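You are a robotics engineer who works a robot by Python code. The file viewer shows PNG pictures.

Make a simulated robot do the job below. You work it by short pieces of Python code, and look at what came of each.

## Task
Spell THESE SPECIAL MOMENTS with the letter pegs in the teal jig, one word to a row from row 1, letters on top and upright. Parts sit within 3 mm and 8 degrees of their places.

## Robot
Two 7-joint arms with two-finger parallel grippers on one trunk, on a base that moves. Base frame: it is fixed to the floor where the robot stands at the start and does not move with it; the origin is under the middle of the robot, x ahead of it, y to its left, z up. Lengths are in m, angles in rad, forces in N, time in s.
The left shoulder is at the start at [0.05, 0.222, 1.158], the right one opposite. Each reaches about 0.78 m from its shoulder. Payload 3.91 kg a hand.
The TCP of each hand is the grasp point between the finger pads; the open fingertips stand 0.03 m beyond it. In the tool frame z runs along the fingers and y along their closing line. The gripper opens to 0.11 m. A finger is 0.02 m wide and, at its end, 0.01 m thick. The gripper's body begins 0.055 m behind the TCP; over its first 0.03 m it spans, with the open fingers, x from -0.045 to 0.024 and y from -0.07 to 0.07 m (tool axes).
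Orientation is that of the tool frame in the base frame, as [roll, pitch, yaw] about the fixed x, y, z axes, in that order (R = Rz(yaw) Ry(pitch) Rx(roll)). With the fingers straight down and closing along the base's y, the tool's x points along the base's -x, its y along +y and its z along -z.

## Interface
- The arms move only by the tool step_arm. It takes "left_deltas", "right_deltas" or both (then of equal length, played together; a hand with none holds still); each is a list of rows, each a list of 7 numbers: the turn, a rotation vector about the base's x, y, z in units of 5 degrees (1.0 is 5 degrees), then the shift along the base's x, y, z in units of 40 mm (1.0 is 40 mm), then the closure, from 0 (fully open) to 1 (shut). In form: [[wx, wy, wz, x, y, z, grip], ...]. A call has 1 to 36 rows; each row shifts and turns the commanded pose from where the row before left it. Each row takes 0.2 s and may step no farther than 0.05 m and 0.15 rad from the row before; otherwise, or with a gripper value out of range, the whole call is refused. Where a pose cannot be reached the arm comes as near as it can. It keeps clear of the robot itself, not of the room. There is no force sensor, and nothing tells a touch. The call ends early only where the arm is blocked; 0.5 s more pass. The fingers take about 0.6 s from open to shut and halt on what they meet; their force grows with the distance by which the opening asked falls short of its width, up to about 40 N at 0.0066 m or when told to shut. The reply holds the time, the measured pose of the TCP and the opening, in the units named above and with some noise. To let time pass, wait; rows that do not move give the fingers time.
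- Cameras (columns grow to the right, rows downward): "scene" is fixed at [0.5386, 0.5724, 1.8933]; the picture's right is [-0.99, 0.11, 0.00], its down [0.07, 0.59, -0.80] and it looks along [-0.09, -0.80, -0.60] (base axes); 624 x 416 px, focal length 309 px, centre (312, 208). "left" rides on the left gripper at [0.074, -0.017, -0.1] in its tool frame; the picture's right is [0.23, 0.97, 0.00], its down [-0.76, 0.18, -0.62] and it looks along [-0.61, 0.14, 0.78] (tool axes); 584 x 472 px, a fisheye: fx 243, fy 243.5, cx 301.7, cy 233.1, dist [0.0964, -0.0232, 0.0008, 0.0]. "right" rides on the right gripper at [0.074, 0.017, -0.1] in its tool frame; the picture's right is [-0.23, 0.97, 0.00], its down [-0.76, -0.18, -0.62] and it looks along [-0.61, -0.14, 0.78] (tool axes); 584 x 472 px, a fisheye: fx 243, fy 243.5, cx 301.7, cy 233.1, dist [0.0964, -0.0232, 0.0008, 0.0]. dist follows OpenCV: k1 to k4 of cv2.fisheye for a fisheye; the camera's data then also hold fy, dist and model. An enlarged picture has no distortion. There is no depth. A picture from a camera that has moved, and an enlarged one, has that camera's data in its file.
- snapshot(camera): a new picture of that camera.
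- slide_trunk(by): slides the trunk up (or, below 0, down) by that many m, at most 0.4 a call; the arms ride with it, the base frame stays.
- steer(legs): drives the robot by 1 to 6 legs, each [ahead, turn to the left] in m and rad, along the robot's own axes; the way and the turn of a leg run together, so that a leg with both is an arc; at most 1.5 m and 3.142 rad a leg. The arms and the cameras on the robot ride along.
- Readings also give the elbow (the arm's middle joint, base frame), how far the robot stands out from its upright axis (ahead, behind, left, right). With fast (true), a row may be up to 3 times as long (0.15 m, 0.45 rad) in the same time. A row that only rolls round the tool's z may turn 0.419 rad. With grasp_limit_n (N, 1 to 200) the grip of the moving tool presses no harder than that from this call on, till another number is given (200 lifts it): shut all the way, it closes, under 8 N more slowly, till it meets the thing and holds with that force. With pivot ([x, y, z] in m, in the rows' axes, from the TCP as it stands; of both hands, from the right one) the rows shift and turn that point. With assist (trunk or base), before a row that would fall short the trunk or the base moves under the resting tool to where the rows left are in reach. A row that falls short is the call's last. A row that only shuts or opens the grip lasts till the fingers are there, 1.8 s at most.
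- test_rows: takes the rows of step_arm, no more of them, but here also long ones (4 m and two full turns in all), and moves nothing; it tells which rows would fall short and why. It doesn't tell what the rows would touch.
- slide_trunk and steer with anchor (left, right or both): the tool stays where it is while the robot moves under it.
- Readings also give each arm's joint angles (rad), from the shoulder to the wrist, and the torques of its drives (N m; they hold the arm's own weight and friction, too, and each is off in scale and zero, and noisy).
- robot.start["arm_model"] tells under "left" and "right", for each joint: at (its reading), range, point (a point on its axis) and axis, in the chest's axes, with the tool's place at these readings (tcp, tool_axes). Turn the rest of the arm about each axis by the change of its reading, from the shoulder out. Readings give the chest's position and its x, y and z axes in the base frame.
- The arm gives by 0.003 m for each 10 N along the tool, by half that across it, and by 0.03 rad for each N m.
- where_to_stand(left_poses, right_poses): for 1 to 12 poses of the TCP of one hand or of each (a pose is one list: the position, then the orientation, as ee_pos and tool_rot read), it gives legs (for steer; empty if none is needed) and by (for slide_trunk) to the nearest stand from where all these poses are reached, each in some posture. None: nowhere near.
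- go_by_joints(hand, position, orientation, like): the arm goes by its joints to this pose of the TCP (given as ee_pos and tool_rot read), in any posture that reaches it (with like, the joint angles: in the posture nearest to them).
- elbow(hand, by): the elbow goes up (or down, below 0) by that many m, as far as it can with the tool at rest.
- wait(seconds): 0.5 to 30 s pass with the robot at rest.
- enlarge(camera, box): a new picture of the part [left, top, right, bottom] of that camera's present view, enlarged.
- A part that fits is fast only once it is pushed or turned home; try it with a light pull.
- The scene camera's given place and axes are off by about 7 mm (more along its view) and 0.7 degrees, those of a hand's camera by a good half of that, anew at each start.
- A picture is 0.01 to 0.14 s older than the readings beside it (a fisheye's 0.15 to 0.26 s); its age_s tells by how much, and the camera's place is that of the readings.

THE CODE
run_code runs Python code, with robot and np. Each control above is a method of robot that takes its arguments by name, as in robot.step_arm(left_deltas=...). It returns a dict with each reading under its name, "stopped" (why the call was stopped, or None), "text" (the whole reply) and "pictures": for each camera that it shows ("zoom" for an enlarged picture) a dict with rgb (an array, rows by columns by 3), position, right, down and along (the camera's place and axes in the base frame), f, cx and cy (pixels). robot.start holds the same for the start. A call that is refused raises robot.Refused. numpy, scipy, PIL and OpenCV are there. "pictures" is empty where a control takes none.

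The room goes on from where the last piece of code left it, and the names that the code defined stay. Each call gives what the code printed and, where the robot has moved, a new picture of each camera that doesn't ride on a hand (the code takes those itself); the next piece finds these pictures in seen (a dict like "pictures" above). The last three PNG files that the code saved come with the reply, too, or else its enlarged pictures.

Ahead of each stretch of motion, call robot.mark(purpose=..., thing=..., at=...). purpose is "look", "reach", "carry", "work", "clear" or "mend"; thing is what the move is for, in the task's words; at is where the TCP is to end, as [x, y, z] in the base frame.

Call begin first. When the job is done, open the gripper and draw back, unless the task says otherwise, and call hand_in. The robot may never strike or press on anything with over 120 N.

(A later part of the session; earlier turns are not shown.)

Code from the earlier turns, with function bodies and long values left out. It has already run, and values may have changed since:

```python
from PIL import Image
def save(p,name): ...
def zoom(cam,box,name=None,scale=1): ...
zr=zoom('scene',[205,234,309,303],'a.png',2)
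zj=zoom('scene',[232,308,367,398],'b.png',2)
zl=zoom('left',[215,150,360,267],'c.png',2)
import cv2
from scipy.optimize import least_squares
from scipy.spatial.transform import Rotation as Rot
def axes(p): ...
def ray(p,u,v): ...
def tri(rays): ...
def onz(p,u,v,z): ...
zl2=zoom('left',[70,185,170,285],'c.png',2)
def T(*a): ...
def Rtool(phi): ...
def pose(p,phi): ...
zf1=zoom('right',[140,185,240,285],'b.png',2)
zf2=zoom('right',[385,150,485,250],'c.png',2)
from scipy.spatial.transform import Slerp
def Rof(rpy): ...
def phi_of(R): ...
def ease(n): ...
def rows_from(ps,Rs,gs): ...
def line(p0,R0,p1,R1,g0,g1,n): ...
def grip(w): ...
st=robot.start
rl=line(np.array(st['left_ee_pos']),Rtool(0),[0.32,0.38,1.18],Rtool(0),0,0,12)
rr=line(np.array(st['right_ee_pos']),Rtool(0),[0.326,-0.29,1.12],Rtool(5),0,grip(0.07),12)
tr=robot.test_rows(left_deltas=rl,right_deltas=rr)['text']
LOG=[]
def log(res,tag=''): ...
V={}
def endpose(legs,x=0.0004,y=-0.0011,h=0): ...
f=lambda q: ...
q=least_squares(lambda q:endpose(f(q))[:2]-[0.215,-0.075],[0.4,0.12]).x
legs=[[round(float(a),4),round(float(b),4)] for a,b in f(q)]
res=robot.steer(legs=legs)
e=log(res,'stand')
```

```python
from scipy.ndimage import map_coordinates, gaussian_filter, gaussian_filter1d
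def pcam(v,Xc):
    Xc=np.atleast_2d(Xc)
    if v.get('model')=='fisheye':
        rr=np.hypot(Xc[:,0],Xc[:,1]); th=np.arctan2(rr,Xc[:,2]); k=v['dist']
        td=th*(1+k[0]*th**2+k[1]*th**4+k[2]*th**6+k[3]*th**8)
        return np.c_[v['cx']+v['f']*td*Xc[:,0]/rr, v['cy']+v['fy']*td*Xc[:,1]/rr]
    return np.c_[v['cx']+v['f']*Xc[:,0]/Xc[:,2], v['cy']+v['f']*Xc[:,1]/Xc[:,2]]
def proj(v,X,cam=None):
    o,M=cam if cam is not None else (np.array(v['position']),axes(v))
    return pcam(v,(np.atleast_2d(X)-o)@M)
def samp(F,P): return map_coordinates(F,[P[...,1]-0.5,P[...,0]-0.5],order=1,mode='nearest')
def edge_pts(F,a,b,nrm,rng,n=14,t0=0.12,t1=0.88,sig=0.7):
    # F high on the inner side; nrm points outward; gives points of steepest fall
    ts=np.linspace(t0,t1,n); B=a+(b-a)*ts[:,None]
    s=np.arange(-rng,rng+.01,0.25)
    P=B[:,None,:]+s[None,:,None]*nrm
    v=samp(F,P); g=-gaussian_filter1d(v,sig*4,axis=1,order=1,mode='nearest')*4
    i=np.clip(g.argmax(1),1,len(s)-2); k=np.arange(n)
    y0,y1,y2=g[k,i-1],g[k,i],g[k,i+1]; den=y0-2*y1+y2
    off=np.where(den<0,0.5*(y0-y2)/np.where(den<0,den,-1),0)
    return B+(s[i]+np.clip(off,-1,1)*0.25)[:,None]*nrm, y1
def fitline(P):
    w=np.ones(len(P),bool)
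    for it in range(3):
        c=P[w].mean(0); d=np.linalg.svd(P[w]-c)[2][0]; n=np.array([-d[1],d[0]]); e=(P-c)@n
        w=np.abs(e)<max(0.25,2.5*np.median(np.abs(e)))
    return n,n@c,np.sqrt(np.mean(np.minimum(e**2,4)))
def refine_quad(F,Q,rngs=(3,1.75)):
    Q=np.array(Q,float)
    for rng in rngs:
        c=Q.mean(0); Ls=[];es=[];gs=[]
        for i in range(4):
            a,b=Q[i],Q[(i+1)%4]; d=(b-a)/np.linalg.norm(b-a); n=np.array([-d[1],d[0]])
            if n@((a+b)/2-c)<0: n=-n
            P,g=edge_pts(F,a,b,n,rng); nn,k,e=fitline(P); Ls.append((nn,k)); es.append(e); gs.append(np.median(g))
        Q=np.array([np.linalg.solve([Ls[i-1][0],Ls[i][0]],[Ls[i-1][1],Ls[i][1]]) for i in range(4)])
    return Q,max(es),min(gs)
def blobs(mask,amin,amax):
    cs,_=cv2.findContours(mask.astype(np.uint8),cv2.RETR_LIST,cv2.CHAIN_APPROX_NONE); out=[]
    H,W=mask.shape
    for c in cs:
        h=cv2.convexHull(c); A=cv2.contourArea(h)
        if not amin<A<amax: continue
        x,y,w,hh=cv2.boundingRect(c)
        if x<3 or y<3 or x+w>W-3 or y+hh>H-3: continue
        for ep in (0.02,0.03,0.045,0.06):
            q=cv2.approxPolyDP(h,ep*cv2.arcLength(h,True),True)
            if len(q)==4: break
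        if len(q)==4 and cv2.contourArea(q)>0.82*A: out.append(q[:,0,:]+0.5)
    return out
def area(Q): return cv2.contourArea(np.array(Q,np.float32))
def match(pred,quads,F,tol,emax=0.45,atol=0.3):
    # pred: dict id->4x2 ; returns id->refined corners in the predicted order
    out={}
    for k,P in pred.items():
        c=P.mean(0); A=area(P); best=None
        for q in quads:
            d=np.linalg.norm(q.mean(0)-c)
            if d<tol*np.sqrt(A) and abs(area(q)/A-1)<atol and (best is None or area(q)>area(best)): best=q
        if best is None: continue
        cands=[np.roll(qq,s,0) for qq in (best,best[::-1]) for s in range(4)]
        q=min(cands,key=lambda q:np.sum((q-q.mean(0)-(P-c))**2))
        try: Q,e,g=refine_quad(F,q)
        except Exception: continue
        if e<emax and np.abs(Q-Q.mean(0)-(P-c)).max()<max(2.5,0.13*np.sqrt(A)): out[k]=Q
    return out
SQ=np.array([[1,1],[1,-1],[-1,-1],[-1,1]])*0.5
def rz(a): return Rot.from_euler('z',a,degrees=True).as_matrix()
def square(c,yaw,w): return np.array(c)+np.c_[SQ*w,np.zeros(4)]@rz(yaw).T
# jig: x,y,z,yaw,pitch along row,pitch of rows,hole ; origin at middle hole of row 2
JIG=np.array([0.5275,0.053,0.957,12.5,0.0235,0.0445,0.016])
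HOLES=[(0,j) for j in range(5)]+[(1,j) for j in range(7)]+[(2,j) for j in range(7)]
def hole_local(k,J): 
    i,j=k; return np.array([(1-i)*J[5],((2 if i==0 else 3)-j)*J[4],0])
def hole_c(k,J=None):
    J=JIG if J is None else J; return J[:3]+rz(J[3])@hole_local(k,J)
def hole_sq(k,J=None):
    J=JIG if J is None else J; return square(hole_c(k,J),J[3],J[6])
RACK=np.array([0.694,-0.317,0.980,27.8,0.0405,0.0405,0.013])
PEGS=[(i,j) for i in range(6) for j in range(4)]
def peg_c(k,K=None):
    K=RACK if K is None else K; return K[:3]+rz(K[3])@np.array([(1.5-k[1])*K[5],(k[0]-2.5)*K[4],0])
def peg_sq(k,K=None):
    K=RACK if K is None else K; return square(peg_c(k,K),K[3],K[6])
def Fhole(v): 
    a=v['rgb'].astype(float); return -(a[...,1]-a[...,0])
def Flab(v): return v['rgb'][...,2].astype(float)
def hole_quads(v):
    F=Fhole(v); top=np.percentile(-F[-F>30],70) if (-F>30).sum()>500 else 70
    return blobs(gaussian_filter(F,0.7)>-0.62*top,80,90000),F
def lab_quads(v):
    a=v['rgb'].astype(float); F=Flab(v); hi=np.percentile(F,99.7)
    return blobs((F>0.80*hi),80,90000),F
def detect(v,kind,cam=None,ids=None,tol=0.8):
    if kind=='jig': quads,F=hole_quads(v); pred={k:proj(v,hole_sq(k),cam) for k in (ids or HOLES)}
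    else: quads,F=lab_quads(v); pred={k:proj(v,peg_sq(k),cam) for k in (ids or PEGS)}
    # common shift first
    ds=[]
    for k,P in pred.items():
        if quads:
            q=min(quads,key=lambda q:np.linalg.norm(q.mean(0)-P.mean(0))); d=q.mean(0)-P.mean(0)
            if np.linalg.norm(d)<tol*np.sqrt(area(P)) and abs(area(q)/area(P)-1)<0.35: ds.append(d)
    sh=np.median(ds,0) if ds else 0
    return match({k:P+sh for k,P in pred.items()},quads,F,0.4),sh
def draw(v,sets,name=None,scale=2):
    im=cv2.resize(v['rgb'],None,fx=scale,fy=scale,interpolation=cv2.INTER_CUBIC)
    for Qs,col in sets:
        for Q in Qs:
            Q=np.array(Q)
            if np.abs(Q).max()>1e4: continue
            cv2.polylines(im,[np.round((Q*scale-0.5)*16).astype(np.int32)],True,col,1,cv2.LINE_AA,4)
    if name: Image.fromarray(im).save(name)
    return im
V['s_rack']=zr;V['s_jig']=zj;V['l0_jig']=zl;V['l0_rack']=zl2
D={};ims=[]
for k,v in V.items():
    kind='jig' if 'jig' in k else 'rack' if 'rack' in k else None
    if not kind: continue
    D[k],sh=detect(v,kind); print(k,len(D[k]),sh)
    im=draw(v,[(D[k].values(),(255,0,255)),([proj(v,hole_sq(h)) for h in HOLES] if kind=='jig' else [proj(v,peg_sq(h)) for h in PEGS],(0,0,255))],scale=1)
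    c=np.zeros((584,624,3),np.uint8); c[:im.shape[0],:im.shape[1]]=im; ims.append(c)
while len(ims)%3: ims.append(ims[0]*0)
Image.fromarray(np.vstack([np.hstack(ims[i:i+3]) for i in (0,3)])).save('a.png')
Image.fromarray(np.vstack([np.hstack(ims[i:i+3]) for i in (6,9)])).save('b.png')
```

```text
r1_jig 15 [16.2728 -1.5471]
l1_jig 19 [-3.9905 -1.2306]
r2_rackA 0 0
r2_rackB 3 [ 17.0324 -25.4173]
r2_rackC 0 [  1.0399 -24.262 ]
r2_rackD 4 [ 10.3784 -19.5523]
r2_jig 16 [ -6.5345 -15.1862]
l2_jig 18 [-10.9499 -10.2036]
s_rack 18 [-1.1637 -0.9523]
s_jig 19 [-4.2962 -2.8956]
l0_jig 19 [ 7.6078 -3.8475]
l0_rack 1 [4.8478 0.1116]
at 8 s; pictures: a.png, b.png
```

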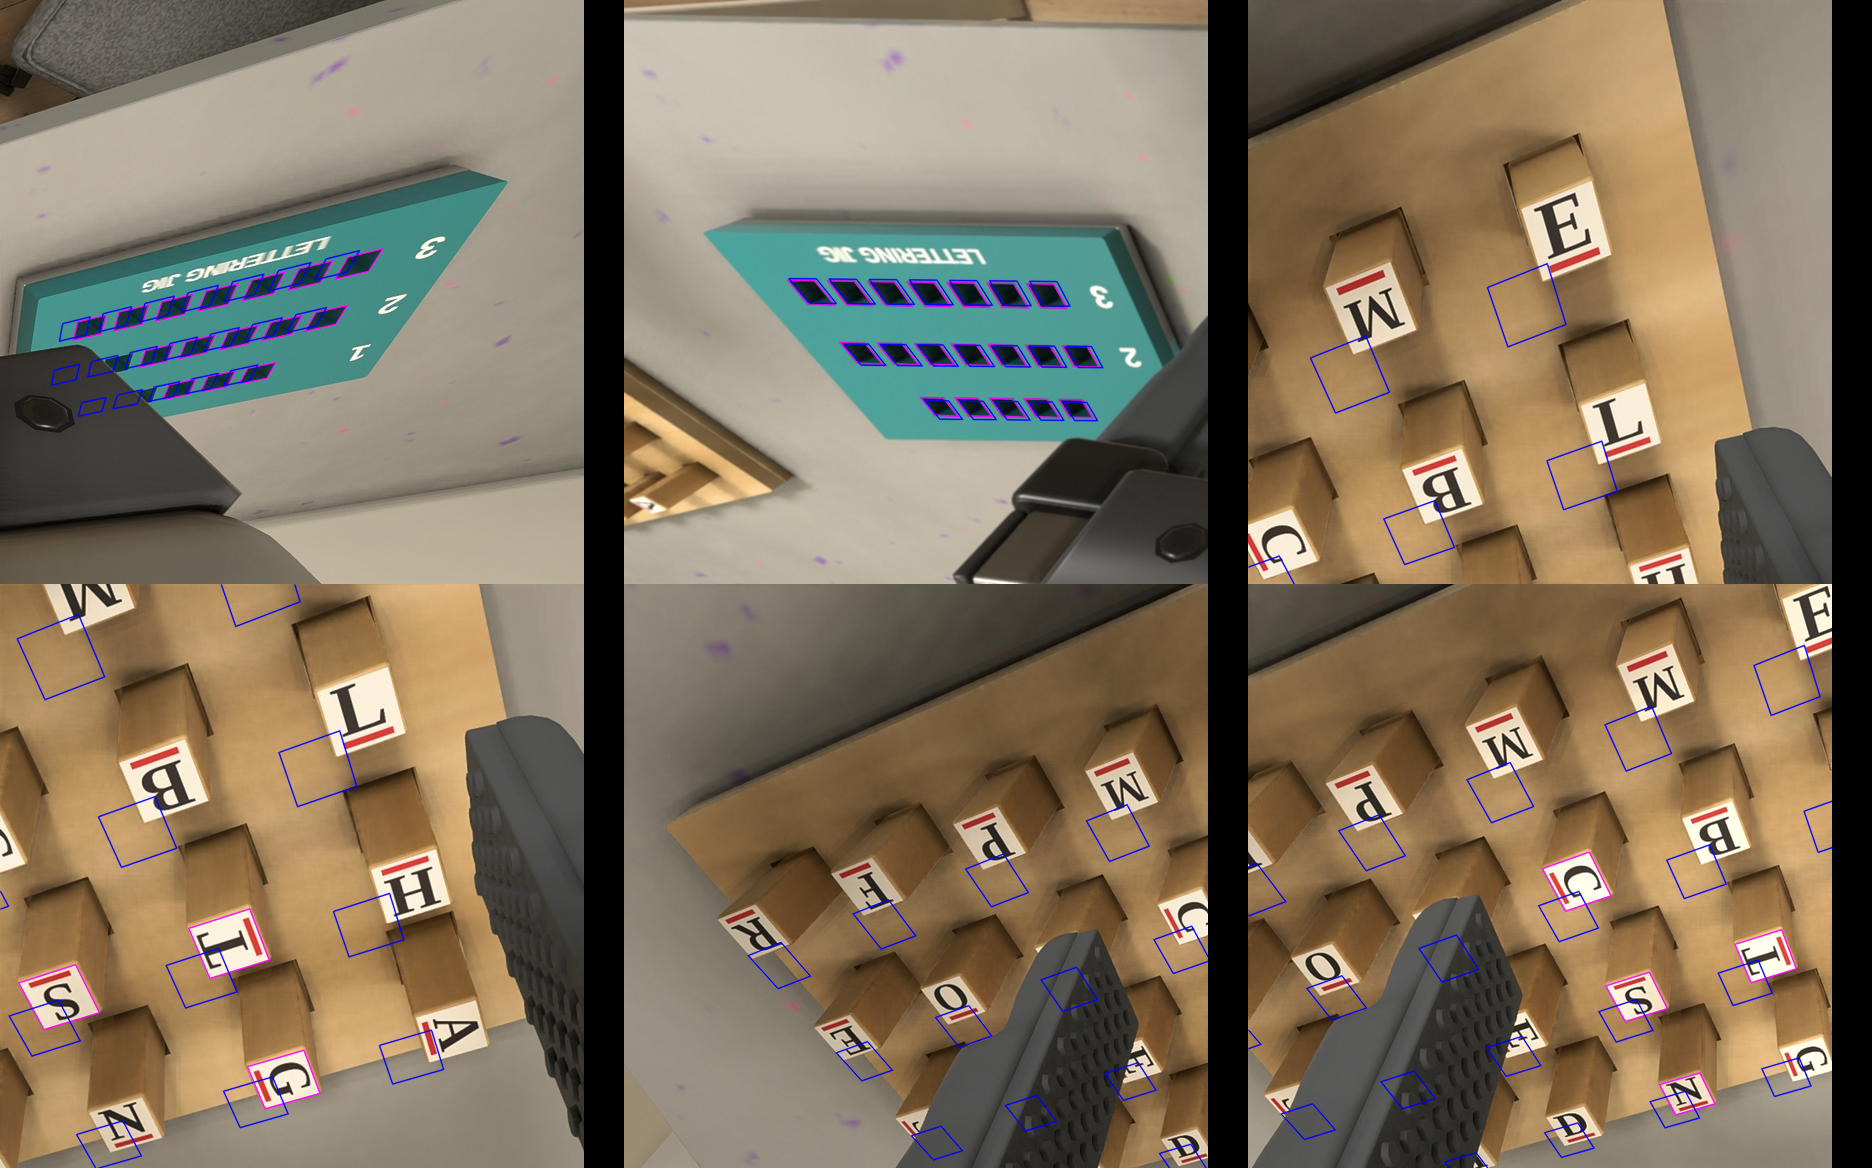

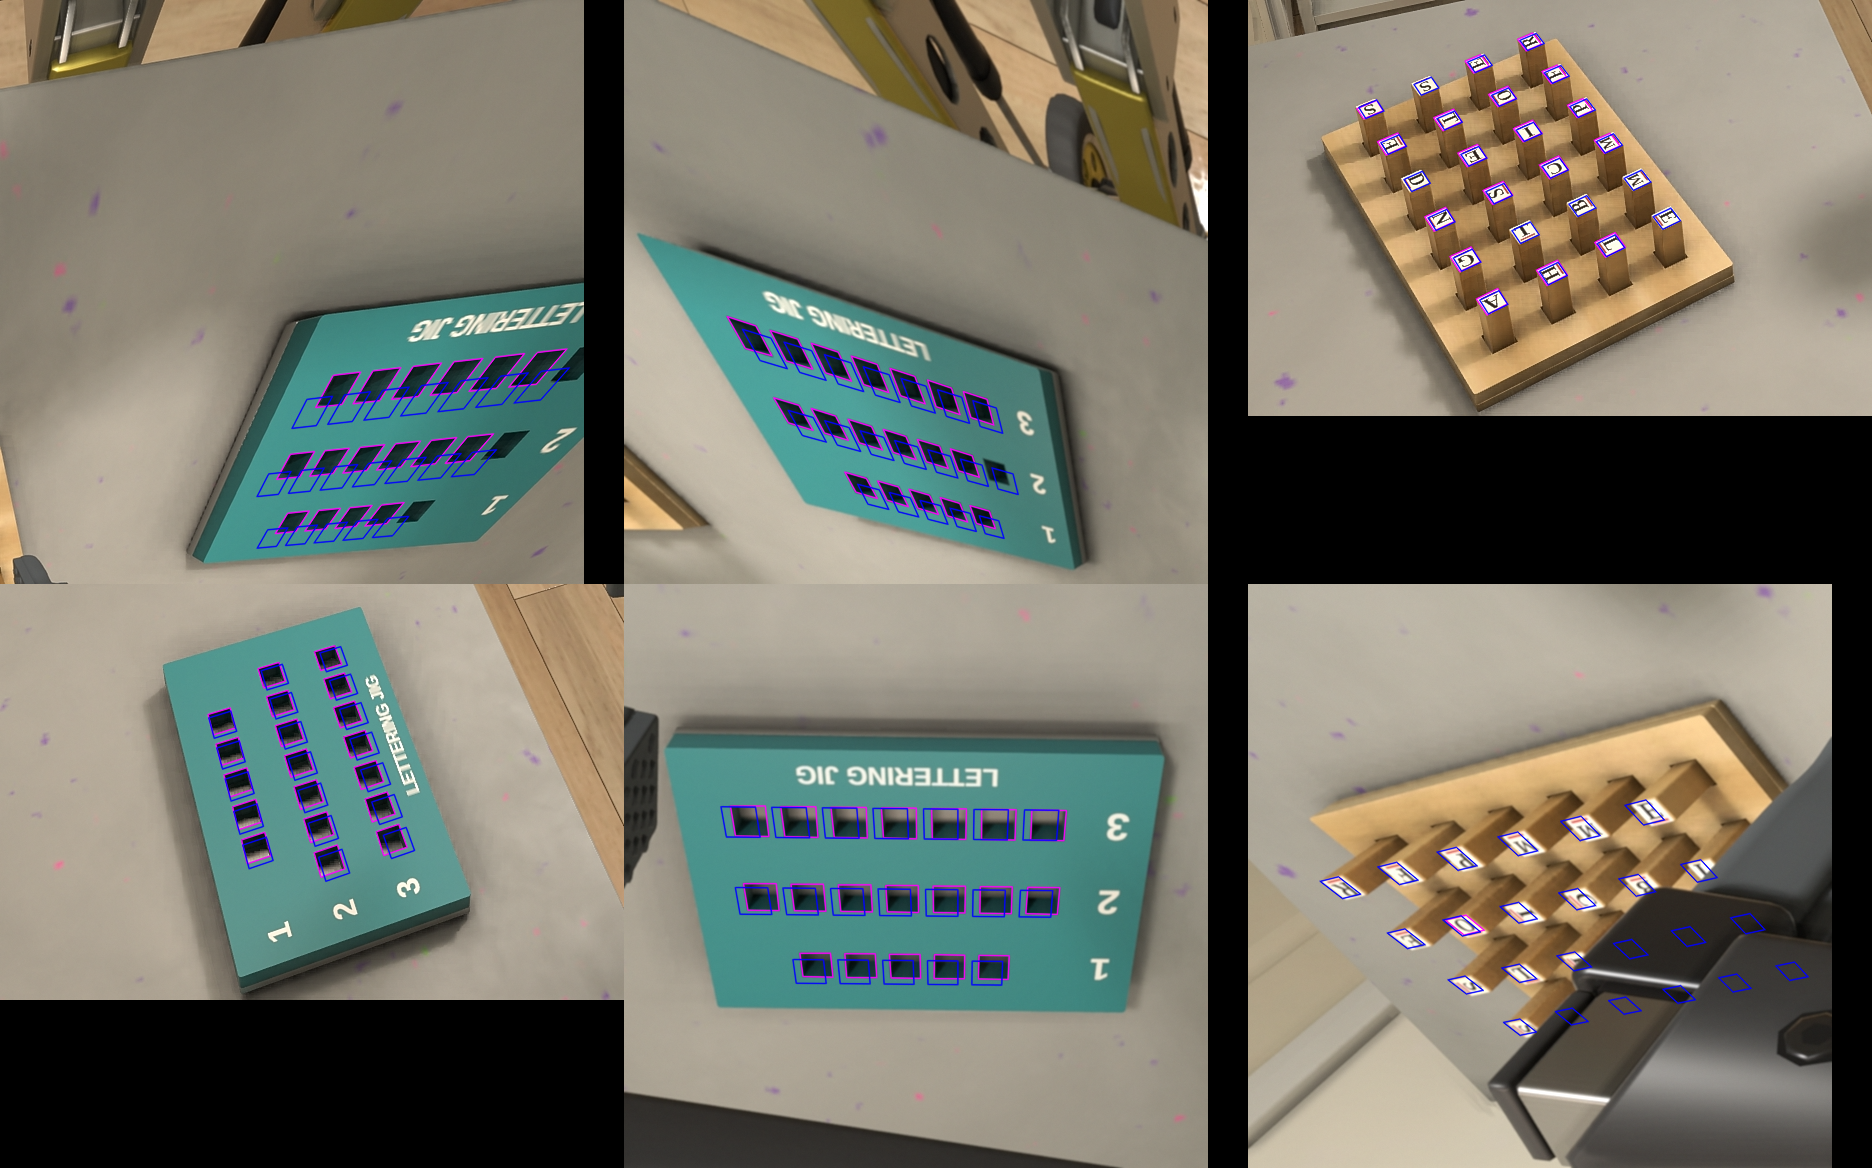

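```python
for k in ['r2_rackA','r2_rackB','r2_rackC','r2_rackD','r2_jig']:
    v=V[k]; cam=(np.array(v['position'])+[0.014,-0.008,0],axes(v))
    D[k],sh=detect(v,'jig' if 'jig' in k else 'rack',cam); print(k,len(D[k]),sh,list(D[k]))
M0=np.array([[-0.2276,-0.7619,-0.6064],[0.9737,-0.178,-0.1419],[0.0002,-0.6227,0.7824]]); U,_,Vt=np.linalg.svd(M0); M0=U@Vt
c0=np.array([0.074,0.017,-0.1])
def rv(w): return Rot.from_rotvec(w).as_matrix()
def tool_of(v):  # tool pose that the right camera's data imply
    R=axes(v)@M0.T; return np.array(v['position'])-R@c0,R
def camerr(v,m):
    M=axes(v); return np.array(v['position'])+M@m[:3],M@rv(m[3:6])
for e in LOG:
    p,R=tool_of(e['cam']); print(e['tag'],p-e['right_ee_pos'],np.degrees(Rot.from_matrix(R@Rof(e['right_tool_rot']).T).as_rotvec()))
stations=['r1','r2','l0','l1','l2']
def unpack(x):
    d={}; i=0
    for n,s in [('J',7),('K',7),('s',6),('l',6),('r',6),('odo',3)]+[(s,6) for s in stations]+[('pg',72)]:
        d[n]=x[i:i+s]; i+=s
    return d
def camfor(k,d):
    o,M=camerr(V[k],d[k[0]]); s=k.split('_')[0]
    if s in stations: o=o+d[s][:3]; M=rv(d[s][3:])@M
    if s in('r1','l0','l1','s'):
        R=rv([0,0,d['odo'][2]]); o=R@o+[d['odo'][0],d['odo'][1],0]; M=R@M
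    return o,M
def resid(x,rep=False):
    d=unpack(x); out=[]
    for k,dd in D.items():
        if not dd: continue
        cam=camfor(k,d)
        if 'jig' in k: X=np.vstack([hole_sq(h,d['J']) for h in dd])
        else:
            X=np.vstack([square(peg_c(h,d['K'])+[*d['pg'][3*PEGS.index(h):][:2],0],d['K'][3]+d['pg'][3*PEGS.index(h)+2],d['K'][6]) for h in dd])
        e=proj(V[k],X,cam)-np.vstack(list(dd.values()))
        if rep: print(k,len(dd),np.sqrt((e**2).mean()).round(2))
        out.append(e.ravel()/0.6)
    out+=[d['s']/np.r_[[.006]*3,[.010]*3],d['l']/np.r_[[.003]*3,[.006]*3],d['r']/np.r_[[.003]*3,[.006]*3],d['odo']/[.002,.002,.003]]
    out+=[d[s]/np.r_[[.001]*3,[.002]*3] for s in stations]+[d['pg']/np.tile([.0003,.0003,0.7],24)]
    return np.concatenate(out)
x0=np.r_[JIG,RACK,np.zeros(21+6*len(stations)+72)]
sol=least_squares(resid,x0,x_scale='jac'); d=unpack(sol.x); resid(sol.x,True)
for k,v in d.items(): print(k,np.round(v*(1 if k in 'JK' else 1000),5) if k!='pg' else (v.reshape(-1,3)*[1000,1000,1]).T.round(2))
```

```text
r2_rackA 3 [-9.5567 -2.2772] [(4, 2), (5, 2), (5, 3)]
r2_rackB 7 [-14.0724  13.19  ] [(3, 1), (4, 0), (4, 1), (4, 2), (5, 0), (5, 1), (5, 2)]
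r2_rackC 1 [-20.1724   7.1846] [(3, 3)]
r2_rackD 6 [-16.1913   9.6068] [(3, 0), (3, 1), (3, 2), (3, 3), (4, 1), (4, 2)]
r2_jig 18 [-2.2051  1.4965] [(0, 0), (0, 1), (0, 2), (0, 3), (0, 4), (1, 0), (1, 1), (1, 2), (1, 3), (1, 4), (1, 5), (1, 6), (2, 1), (2, 2), (2, 3), (2, 4), (2, 5), (2, 6)]
raised [0.0015 0.0006 0.003 ] [0.0692 0.0219 0.0994]
stand [ 0.0002  0.001  -0.0007] [-0.0572 -0.0916  0.0366]
r1_jig 15 0.2
l1_jig 19 0.37
r2_rackA 3 0.15
r2_rackB 7 0.19
r2_rackC 1 1.76
r2_rackD 6 1.51
r2_jig 18 0.28
l2_jig 18 0.41
s_rack 18 0.7
s_jig 19 0.19
l0_jig 19 0.22
l0_rack 1 1.18
J [ 0.5185  0.05    0.9666 11.8829  0.023   0.042   0.0157]
K [ 0.6767 -0.3106  0.9948 27.3591  0.0399  0.0397  0.0136]
s [3.3785 2.8492 5.6068 4.3441 8.0741 5.0406]
l [-2.1212 -0.7226 -3.413  -5.6444 -3.9175  3.2191]
r [ 2.5267  1.9276  2.576  -0.2143 -0.909   1.0398]
odo [-1.9746 -0.9199 -1.3613]
r1 [ 0.0505  0.505  -0.2411 -0.3489 -0.5783 -0.1854]
r2 [ 0.3896 -0.1812  0.1514  0.1874  0.6236  0.0302]
l0 [-0.0065 -0.5992  0.1657  0.0591  0.8107  0.3741]
l1 [-0.4356 -0.0698  0.0452 -0.4301 -1.0204 -0.9999]
l2 [ 0.104   0.4111  0.0354  0.4949 -0.314   0.0773]
pg [[-0.35 -0.    0.36  0.18  0.02 -0.13 -0.41  0.24 -0.   -0.08 -0.26  0.29  0.07 -0.02 -0.24  0.22  0.24  0.04 -0.15 -0.    0.29  0.09 -0.11 -0.28]
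 [ 0.38  0.    0.1   0.04 -0.08 -0.12 -0.35  0.08  0.   -0.1  -0.19  0.11 -0.04 -0.08 -0.11  0.13  0.07 -0.02 -0.06 -0.    0.16  0.11  0.03 -0.04]
 [-0.17  0.    0.23  0.2   0.05  0.05 -0.69  0.21 -0.    0.04  0.    0.28 -0.15 -0.16 -0.06 -0.19 -0.16 -0.17 -0.2   0.    0.02 -0.15 -0.16 -0.13]]
at 8 s; pictures: none, as the robot has not moved
```

```python
JIG=d['J'].copy(); RACK=d['K'].copy(); MR=d['r'].copy(); ML=d['l'].copy(); MS=d['s'].copy()
def lab_quads(v):
    F=Flab(v); hi=np.percentile(F,99.7); out=[]
    for th in (0.85,0.76,0.68,0.6): out+=blobs(F>th*hi,80,90000)
    return out,F
def match(pred,quads,F,tol,emax=0.4,atol=0.3):
    out={}
    for k,P in pred.items():
        c=P.mean(0); A=area(P); best=None
        for b in quads:
            if np.linalg.norm(b.mean(0)-c)>tol*np.sqrt(A) or abs(area(b)/A-1)>atol: continue
            q=min([np.roll(qq,s,0) for qq in (b,b[::-1]) for s in range(4)],key=lambda q:np.sum((q-q.mean(0)-(P-c))**2))
            try: Q,e,g=refine_quad(F,q)
            except Exception: continue
            se=np.abs(Q-Q.mean(0)-(P-c)).max()
            if e<emax and se<max(1.6,0.05*np.sqrt(A)) and (best is None or e<best[0]): best=(e,Q)
        if best: out[k]=best[1]
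    return out
for k in D:
    D[k],sh=detect(V[k],'jig' if 'jig' in k else 'rack',camfor(k,d))
D['l0_rack']={}
sol=least_squares(resid,sol.x,x_scale='jac',loss='soft_l1'); d=unpack(sol.x); resid(sol.x,True)
for k,v in d.items(): print(k,np.round(v*(1 if k in 'JK' else 1000),5) if k!='pg' else (v.reshape(-1,3)*[1000,1000,1]).T.round(2))
JIG=d['J'].copy(); RACK=d['K'].copy(); MR=d['r'].copy(); ML=d['l'].copy(); MS=d['s'].copy()
def camtool(m=None):
    m=MR if m is None else m; return c0+M0@m[:3],M0@rv(m[3:6])
def tray(z,u,v,m=None):
    o,M=camtool(m); dd=M@np.array([(u-z['cx'])/z['f'],(v-z['cy'])/z['f'],1]); return o,dd
def tplane(z,u,v,ax,val,m=None):
    o,dd=tray(z,u,v,m); return o+dd*(val-o[ax])/dd[ax]
print(camtool()[0])
for z,uv in [(zf1,(868,210)),(zf1,(998,455)),(zf2,(98,265)),(zf2,(89,527))]: print(tplane(z,uv[0]/2,uv[1]/2,2,0.03))
for uv in [(98,265),(220,238),(300,280),(420,412),(560,418),(760,600),(1150,935)]: print(uv,tplane(zf2,uv[0]/2,uv[1]/2,0,0.010))
cam=camfor('r2_rackB',d)
draw(V['r2_rackB'],[([proj(V['r2_rackB'],square(peg_c(h)-[0,0,0.038],RACK[3],0.0157),cam) for h in PEGS],(0,0,255)),([proj(V['r2_rackB'],square(peg_c(h),RACK[3],0.014),cam) for h in PEGS],(255,0,255))],'a.png');
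```

```text
r1_jig 14 0.19
l1_jig 19 0.37
r2_rackA 4 0.14
r2_rackB 8 0.17
r2_rackC 6 0.13
r2_rackD 10 0.17
r2_jig 18 0.28
l2_jig 17 0.42
s_rack 22 0.74
s_jig 19 0.17
l0_jig 19 0.21
J [ 0.5183  0.0496  0.9664 11.8762  0.023   0.0421  0.0157]
K [ 0.6768 -0.3112  0.9948 27.3222  0.0399  0.0399  0.0137]
s [4.0702 2.7908 4.7797 4.7225 6.9271 4.1433]
l [-1.7829 -0.6035 -3.7219 -5.2327 -4.6766  3.4281]
r [ 1.9687  2.1172  2.4226 -0.0801 -0.698   0.355 ]
odo [-2.288  -0.8546 -1.8225]
r1 [ 0.076   0.3377 -0.2119 -0.113  -0.431  -0.2383]
r2 [ 0.2752 -0.1141  0.1661 -0.0315  0.4335  0.1573]
l0 [-0.0421 -0.4181  0.4373 -0.3993  0.9568 -0.1922]
l1 [-0.3287 -0.1012 -0.0714 -0.1786 -0.9133 -0.5234]
l2 [ 0.1119  0.3259 -0.1699  0.702  -0.3332  0.1871]
pg [[-0.27 -0.   -0.01  0.07 -0.01 -0.04  0.    0.08 -0.06 -0.01 -0.06  0.04  0.01  0.02 -0.04  0.02  0.06  0.02  0.    0.02  0.06  0.03  0.   -0.01]
 [ 0.28  0.   -0.02 -0.02 -0.03 -0.04 -0.02 -0.04 -0.02 -0.03 -0.08 -0.04  0.02 -0.01 -0.03 -0.05  0.07  0.   -0.02 -0.04  0.11  0.08  0.03 -0.02]
 [-0.17  0.   -0.04 -0.08  0.04  0.02  0.04  0.01 -0.1   0.04  0.01  0.03 -0.06 -0.08 -0.03  0.01 -0.1  -0.08 -0.12 -0.07  0.06 -0.09 -0.08 -0.06]]
[ 0.0705  0.0182 -0.0994]
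[ 0.011  -0.0544  0.03  ]
[-0.0086 -0.0546  0.03  ]
[0.0106 0.0583 0.03  ]
[-0.0082  0.058   0.03  ]
(98, 265) [0.01   0.0587 0.0313]
(220, 238) [0.01   0.0663 0.0314]
(300, 280) [0.01   0.0681 0.0233]
(420, 412) [0.01   0.0675 0.005 ]
(560, 418) [0.01   0.0729 0.0015]
(760, 600) [ 0.01    0.0727 -0.0174]
(1150, 935) [ 0.01    0.0731 -0.0415]
at 8 s; pictures: a.png
```

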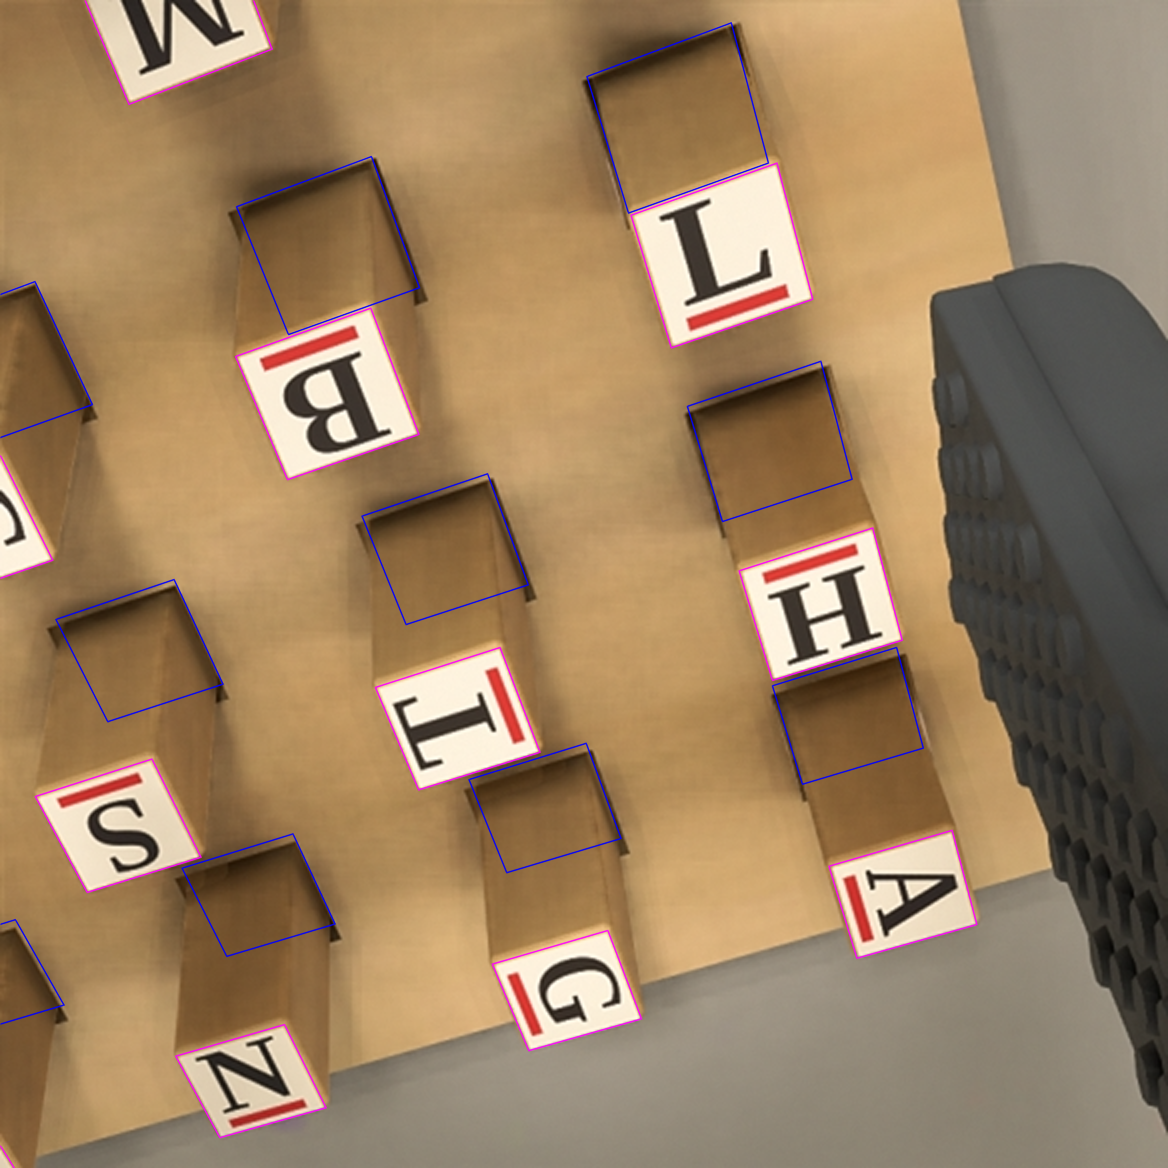

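```python
class S: pass
S.p,S.R=tool_of(LOG[-1]['cam']); S.p=0.5*(S.p+np.array(LOG[-1]['right_ee_pos'])); S.R=Rtool(phi_of(S.R)); S.g=grip(0.07)
def send(ps,Rs,gs,tag='',**kw):
    rows=rows_from([S.p]+list(ps),[S.R]+list(Rs),[S.g]+list(gs))
    res=robot.step_arm(right_deltas=rows,**kw)
    S.p=np.array(ps[-1]);S.R=np.array(Rs[-1]);S.g=gs[-1]
    e=log(res,tag); e['cmd']=(S.p.copy(),S.R.copy()); e['text']=res['text']
    p,R=tool_of(e['cam'])
    print(tag,'t',res['t'],'stopped',res['stopped'],'w',res['right_width'],'| read-cmd',((res['right_ee_pos']-S.p)*1000).round(1),'cam-cmd',((p-S.p)*1000).round(1),
          'rot',np.degrees(Rot.from_matrix(R@S.R.T).as_rotvec()).round(2),'j',res['right_joint angles'],'chest',res['chest position'])
    if res['stopped'] or 'short' in res['text']: print(res['text'])
    return res
def straight(p,R,g=None,n=6):
    g=S.g if g is None else g
    s=ease(n)[1:]; sl=Slerp([0,1],Rot.from_matrix([S.R,R]))
    return [S.p+(np.array(p)-S.p)*t for t in s],list(sl(s).as_matrix()),list(S.g+(g-S.g)*s)
tgt=peg_c((4,1))+[0,0,0.052]; print(tgt)
robot.mark(purpose='reach',thing='letter peg T',at=list(map(float,peg_c((4,1))+[0,0,0.012])))
res=send(*straight(tgt,Rtool(RACK[3]),grip(0.03),7),tag='over T')
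save(LOG[-1]['cam'],'r.png')
V['r3_rackA']=zoom('right',[235,120,355,240],'a.png',2)
```

```text
[ 0.667  -0.2489  1.0468]
over T t 9.8 stopped None w 0.0348 | read-cmd [-0.3  1.3 -0.1] cam-cmd [1.3 0.3 0.5] rot [-0.11 -0.01 -0.15] j [-0.546, 2.272, 0.536, 1.96, 2.086, -1.255, 0.461] chest [0.2129, -0.0728, 1.1556]
at 10 s; pictures: scene, r.png, a.png
```

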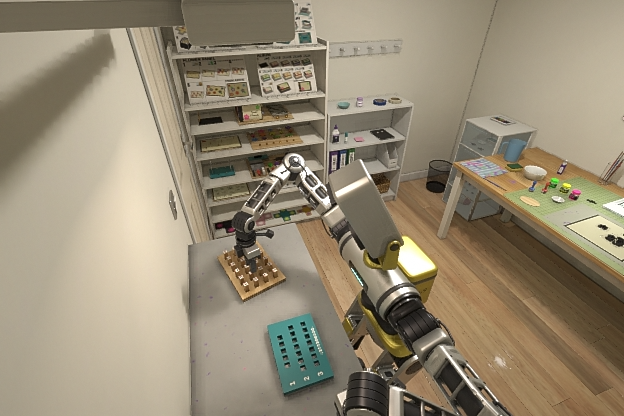

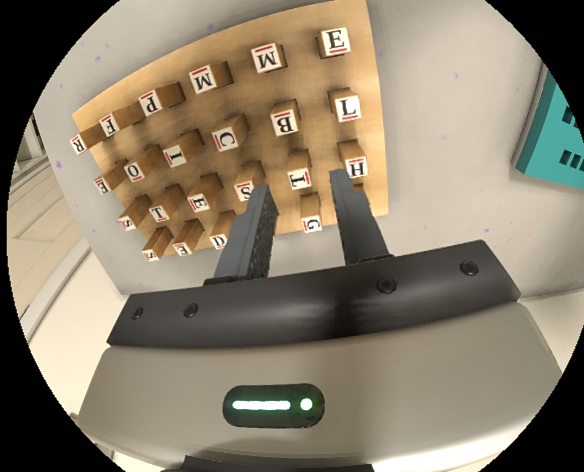

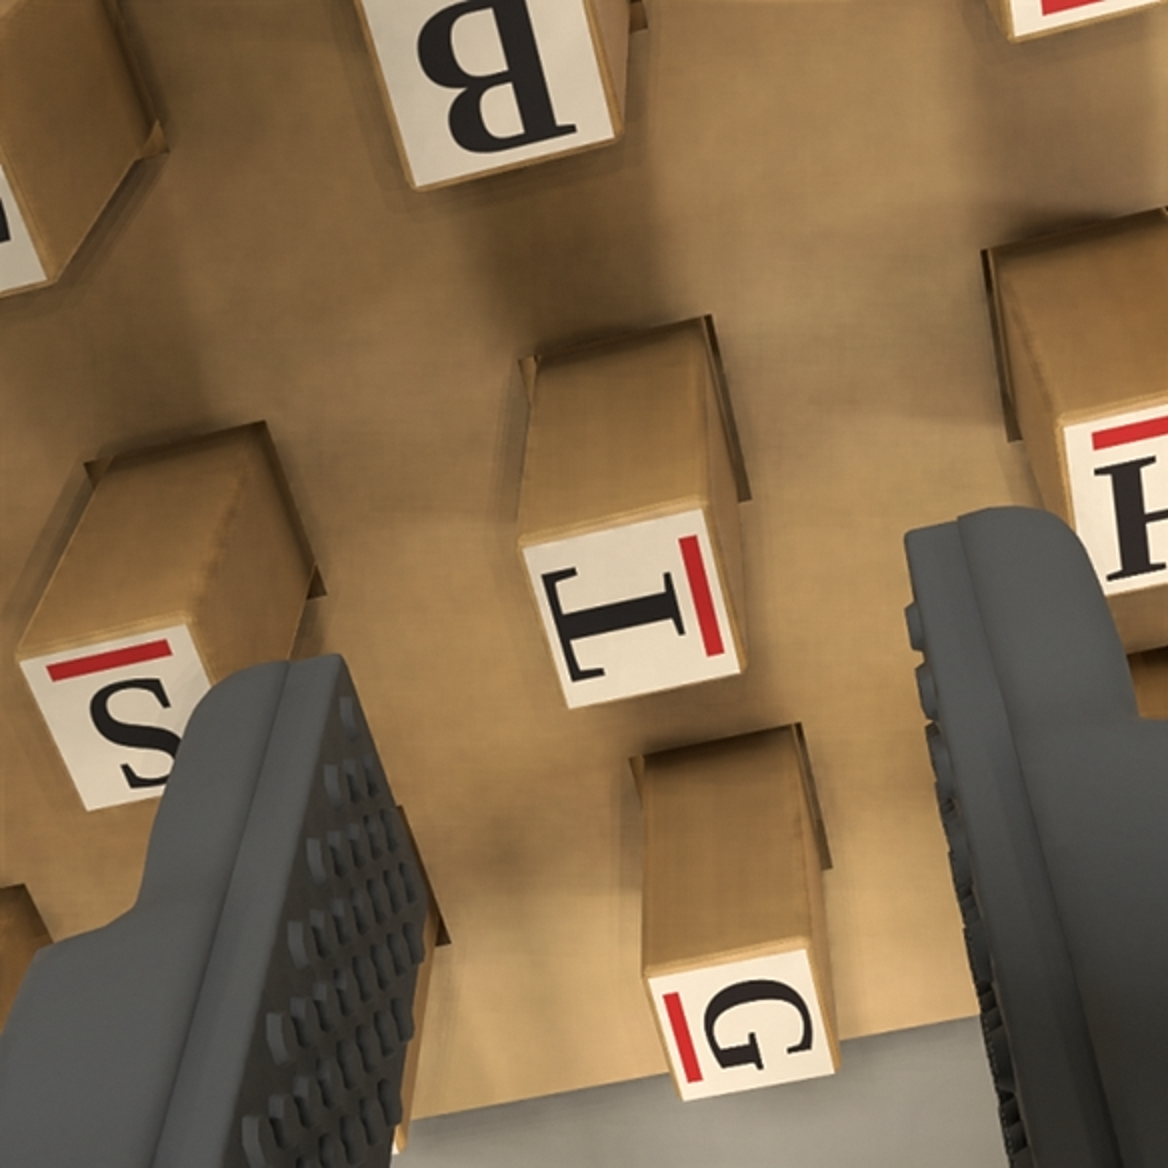

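```python
V['r3_rackB']=zoom('right',[240,15,375,145])
V['r3_rackC']=zoom('right',[125,55,260,185])
V['r3_rackD']=zoom('right',[100,150,240,270])
V['r3_f']=zoom('right',[245,150,355,260],'a.png',2)
Image.fromarray(V['r2_f']['rgb']).resize((1168,1168),Image.BICUBIC).save('b.png')
for k in ['r3_rackA','r3_rackB','r3_rackC','r3_rackD']:
    D[k],sh=detect(V[k],'rack',camerr(V[k],MR)); print(k,len(D[k]),sh,V[k]['f'])
```

```text
r3_rackA 2 [-0.1699 15.4827] 1101.4
r3_rackB 4 [ 2.1728 19.4458] 733.8
r3_rackC 5 [ 6.8767 11.8816] 694.8
r3_rackD 8 [5.3465 7.3829] 737.9
at 10 s; pictures: a.png, b.png
```

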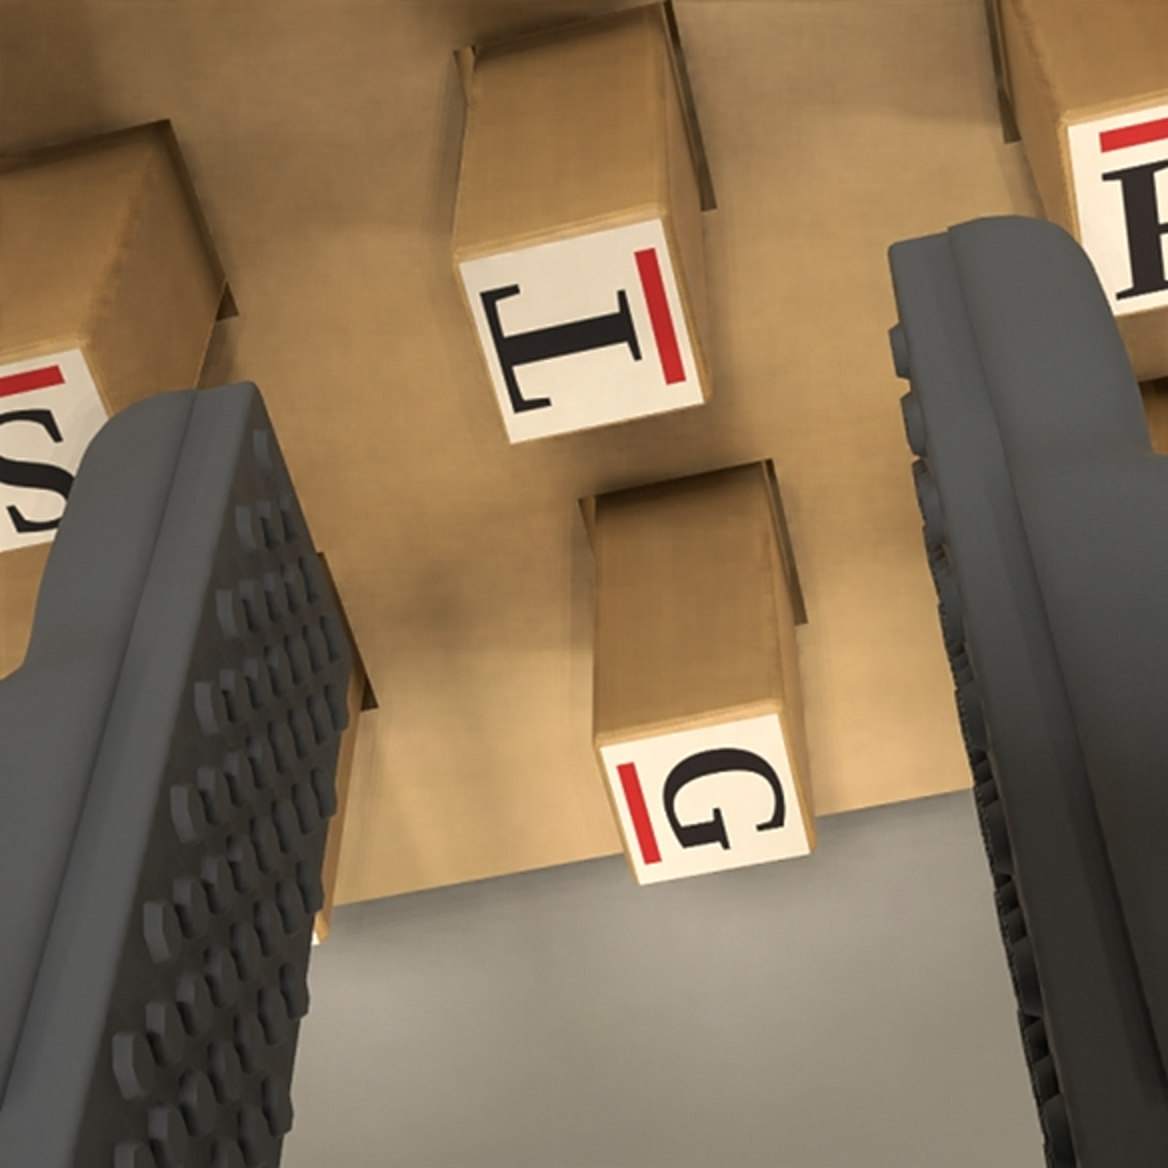

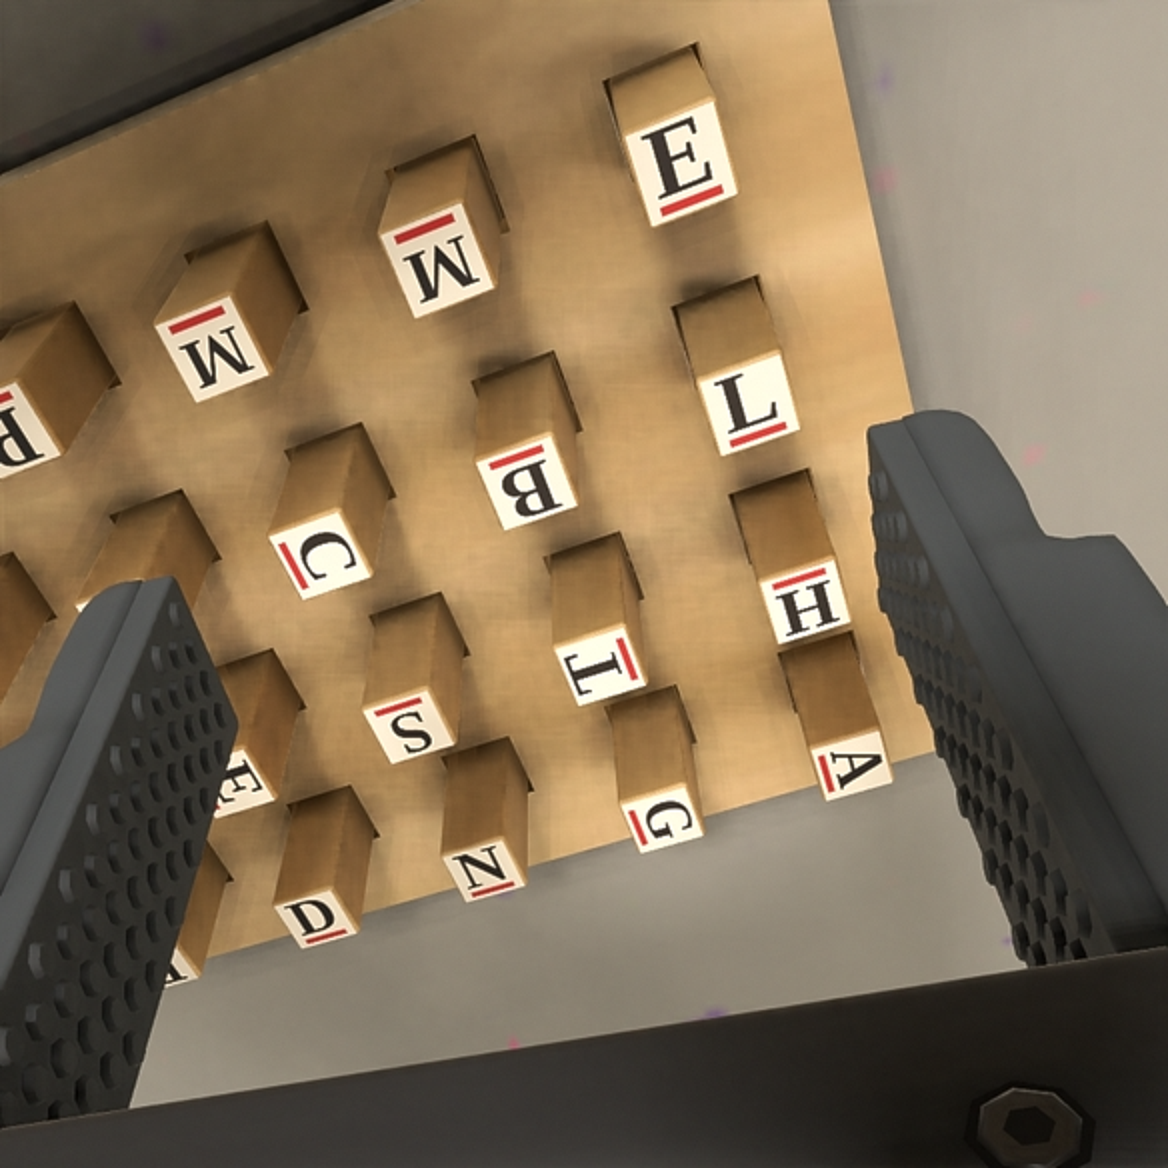

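```python
FING=[ # view, px(2x), kind, side, width index
(V['r3_f'],(194,392),'s',-1,2),(V['r3_f'],(947,231),'s',1,2),(V['r3_f'],(253,381),'n',-1,2),(V['r3_f'],(888,245),'n',1,2),
(V['r2_f'],(139,581),'s',-1,1),(V['r2_f'],(902,420),'s',1,1),(V['r2_f'],(174,575),'n',-1,1),(V['r2_f'],(866,427),'n',1,1),(V['r2_f'],(239,722),'f',-1,1),
(zf1,(818,217),'s',-1,0),(zf2,(155,251),'s',1,0),(zf1,(870,207),'n',-1,0),(zf2,(96,263),'n',1,0),(zf1,(1000,455),'f',-1,0),(zf2,(88,528),'f',1,0)]
stations=['r1','r2','r3','l0','l1','l2']
def unpack(x):
    d={}; i=0
    for n,s in [('J',7),('K',7),('s',6),('l',6),('r',6),('odo',3),('F',7),('pg',72)]+[(s,6) for s in stations]:
        d[n]=x[i:i+s]; i+=s
    return d
def pack(d): return np.concatenate([d[n] for n in ['J','K','s','l','r','odo','F','pg']]+[d.get(s,np.zeros(6)) for s in stations])
def fing_res(d):
    F=d['F']; ws=[0.1099,0.07,F[6]]; out=[]; cam=camtool(d['r'])
    for v,uv,kind,side,wi in FING:
        X={'s':[F[0],side*(ws[wi]/2+F[1]),F[2]],'n':[F[3],side*(ws[wi]/2+F[4]),F[5]],'f':[-F[3],side*(ws[wi]/2+F[4]),F[5]]}[kind]
        out.append((proj(v,X,cam)[0]-np.array(uv)/2)/(1.0 if kind!='f' else 1.5))
    return np.concatenate(out+[[(F[5]-0.03)/0.0005,(F[3]-0.01)/0.0005,(F[0]-0.01)/0.0005,(F[2]-F[5])/0.0005]])
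def resid(x,rep=False):
    d=unpack(x); out=[]
    for k,dd in D.items():
        if not dd: continue
        cam=camfor(k,d)
        if 'jig' in k: X=np.vstack([hole_sq(h,d['J']) for h in dd])
        else: X=np.vstack([peg_sq(h,d['K']) for h in dd])
        e=proj(V[k],X,cam)-np.vstack(list(dd.values()))
        if rep: print(k,len(dd),np.sqrt((e**2).mean()).round(2),end='; ')
        out.append(e.ravel()/(0.6 if k!='s_rack' else 2))
    out+=[d['s']/np.r_[[.006]*3,[.010]*3],d['l']/np.r_[[.003]*3,[.006]*3],d['r']/np.r_[[.003]*3,[.006]*3],d['odo']/[.002,.002,.003]]
    out+=[d[s]/np.r_[[.001]*3,[.002]*3] for s in stations]+[d['pg']/np.tile([.0003,.0003,0.7],24),fing_res(d)]
    if rep: print('\nfingers',fing_res(d).round(1))
    return np.concatenate(out)
d['F']=np.array([0.01,0.004,0.03,0.01,0.001,0.03,0.035]); d['pg']=d['pg']*0
def solve():
    global d,JIG,RACK,MR,ML,MS,sol
    sol=least_squares(resid,pack(d),x_scale='jac',loss='soft_l1',max_nfev=30); d=unpack(sol.x); resid(sol.x,True)
    for k,v in d.items():
        if k!='pg': print(k,np.round(v*(1 if k in 'JK' else 1000),5))
    JIG=d['J'].copy(); RACK=d['K'].copy(); MR=d['r'].copy(); ML=d['l'].copy(); MS=d['s'].copy()
solve()
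def tool_from_cam(cam):
    ct,Mt=camtool(); R=cam[1]@Mt.T; return cam[0]-R@ct,R
p,R=tool_from_cam(camfor('r3_rackA',d)); print('tool',p,phi_of(R),R[:,2],'T in tool',R.T@(peg_c((4,1))-p),'cmd',S.p)
```

```text
r1_jig 14 0.19; l1_jig 19 0.37; r2_rackA 4 0.14; r2_rackB 8 0.17; r2_rackC 6 0.1; r2_rackD 10 0.21; r2_jig 18 0.28; l2_jig 17 0.42; s_rack 22 0.79; s_jig 19 0.16; l0_jig 19 0.21; r3_rackA 2 0.16; r3_rackB 4 0.13; r3_rackC 5 0.11; r3_rackD 8 0.09; 
fingers [ 0.3 -0.1  0.7 -0.5  0.  -0.4 -0.4 -0.4  1.2  0.2  0.1 -1.  -0.4  0.   0.2 -0.4 -0.2  0.4 -0.5  1.  -0.9  0.1 -0.   0.8 -0.3  0.7  0.1 -1.6  1.   1.5 -0.
 -0.8 -0.3 -0.8]
J [ 0.521   0.0494  0.9644 12.0227  0.0231  0.0422  0.0158]
K [ 0.6811 -0.3122  0.993  27.4917  0.0401  0.0401  0.0137]
s [5.6394 2.9575 3.5865 4.5212 3.2105 4.2841]
l [-2.3888 -0.4058 -2.1857 -5.3996 -3.306   1.6794]
r [ 0.3879  3.0748  4.2453 -1.0864 -0.2681 -2.2189]
odo [-1.769  -0.9021 -1.4351]
F [ 9.8634  4.2948 29.5829  9.6175  0.9225 29.9881 34.7395]
r1 [ 0.25    0.4296 -0.4217  0.5123 -0.0626 -0.6416]
r2 [1.6334 0.2445 0.0947 0.2183 0.9953 0.4185]
r3 [-1.422  -0.5207  0.2902  0.1133 -0.6598 -0.2087]
l0 [ 0.1372 -0.912   0.4187 -0.654   0.7386 -0.3656]
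l1 [-0.741   0.0877 -0.0946 -0.0908 -0.6411 -0.5677]
l2 [ 0.2604  0.4759 -0.1691  0.865  -0.3639  0.5898]
tool [ 0.667  -0.2491  1.0476] 27.15635479114269 [ 0.0008 -0.0018 -1.    ] T in tool [-0.0035 -0.0022  0.0546] cmd [ 0.667  -0.2489  1.0468]
at 10 s; pictures: none, as the robot has not moved
```

```python
def box_for(pts,cam,pad=8,v=None):
    v=LOG[-1]['cam'] if v is None else v
    uv=proj(v,pts,cam); lo=uv.min(0)-pad; hi=uv.max(0)+pad
    return [int(max(0,lo[0])),int(max(0,lo[1])),int(min(584,hi[0])),int(min(472,hi[1]))]
def cam_of(p,R):
    ct,Mt=camtool(); return p+R@ct,R@Mt
def pnp(obs,p0,R0,sig_tilt=None):
    # obs: list of (view,X,uv); gives tool pose
    def f(x):
        cam=cam_of(p0+x[:3],rv(x[3:])@R0)
        return np.concatenate([(proj(v,X,cam)-uv).ravel()/0.3 for v,X,uv in obs]+[x[:3]/0.01,x[3:]/0.02])
    s=least_squares(f,np.zeros(6),x_scale=1e-3,loss='soft_l1')
    cov=np.linalg.inv(s.jac.T@s.jac)
    return p0+s.x[:3],rv(s.x[3:])@R0,np.sqrt(np.mean((s.fun[:-6]*0.3)**2)),np.sqrt(np.diag(cov))
INRACK=set(PEGS)
S.off=p-S.p; S.dphi=phi_of(R)-phi_of(S.R)
BOXES=[[235,120,365,250],[235,15,375,145],[115,55,260,200],[345,55,490,200]]
def look_rack(tag,ids=None,boxes=BOXES):
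    p0,R0=S.p+S.off,rz(S.dphi)@S.R; cam=cam_of(p0,R0); obs=[]; vs=[]
    for b in boxes:
        v=zoom('right',b); vs.append(v)
        dd,sh=detect(v,'rack',cam,ids=list(ids or INRACK),tol=0.6)
        if dd: obs.append((v,np.vstack([peg_sq(h) for h in dd]),np.vstack(list(dd.values())))); v['det']=dd
    p,R,e,sd=pnp(obs,p0,R0)
    LOG[-1].update(vis=(p,R),views=vs,kind='rack')
    print(tag,'labels',sum(len(o[1])//4 for o in obs),'rms',e.round(2),'vis-cmd',((p-S.p)*1000).round(2),'rot',np.degrees(Rot.from_matrix(R@S.R.T).as_rotvec()).round(2),'sd',(sd*1000).round(2))
    return p,R,vs
ZG=0.012
goal=peg_c((4,1))-[0,0,-ZG]-S.off
Rg=Rtool(RACK[3]-S.dphi)
s=ease(5)[1:]; lat=np.minimum(1,s*2.2)
ps=[S.p+(goal-S.p)*[a,a,b] for a,b in zip(lat,s)]
res=send(ps,[Rg]*5,[S.g]*5,tag='at T')
p,R,vs=look_rack('at T'); print('T in tool',(R.T@(peg_c((4,1))-p)*1000).round(2),phi_of(R))
Image.fromarray(vs[0]['rgb']).resize((1168,1168),Image.BICUBIC).save('a.png')
```

```text
at T t 11.1 stopped None w 0.0299 | read-cmd [-0.3  1.1 -1.2] cam-cmd [-0.1  1.6 -0.2] rot [-0.12  0.03  0.01] j [-0.644, 2.278, 0.503, 1.974, 2.009, -1.143, 0.475] chest [0.2129, -0.0728, 1.1556]
at T labels 7 rms 0.13 vis-cmd [-0.07 -0.76  2.06] rot [-0.14  0.11 -0.02] sd [0.02 0.02 0.05 0.68 0.83 0.19]
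T in tool [-0.28  0.52 13.25] 27.633711161149513
at 11 s; pictures: scene, a.png
```

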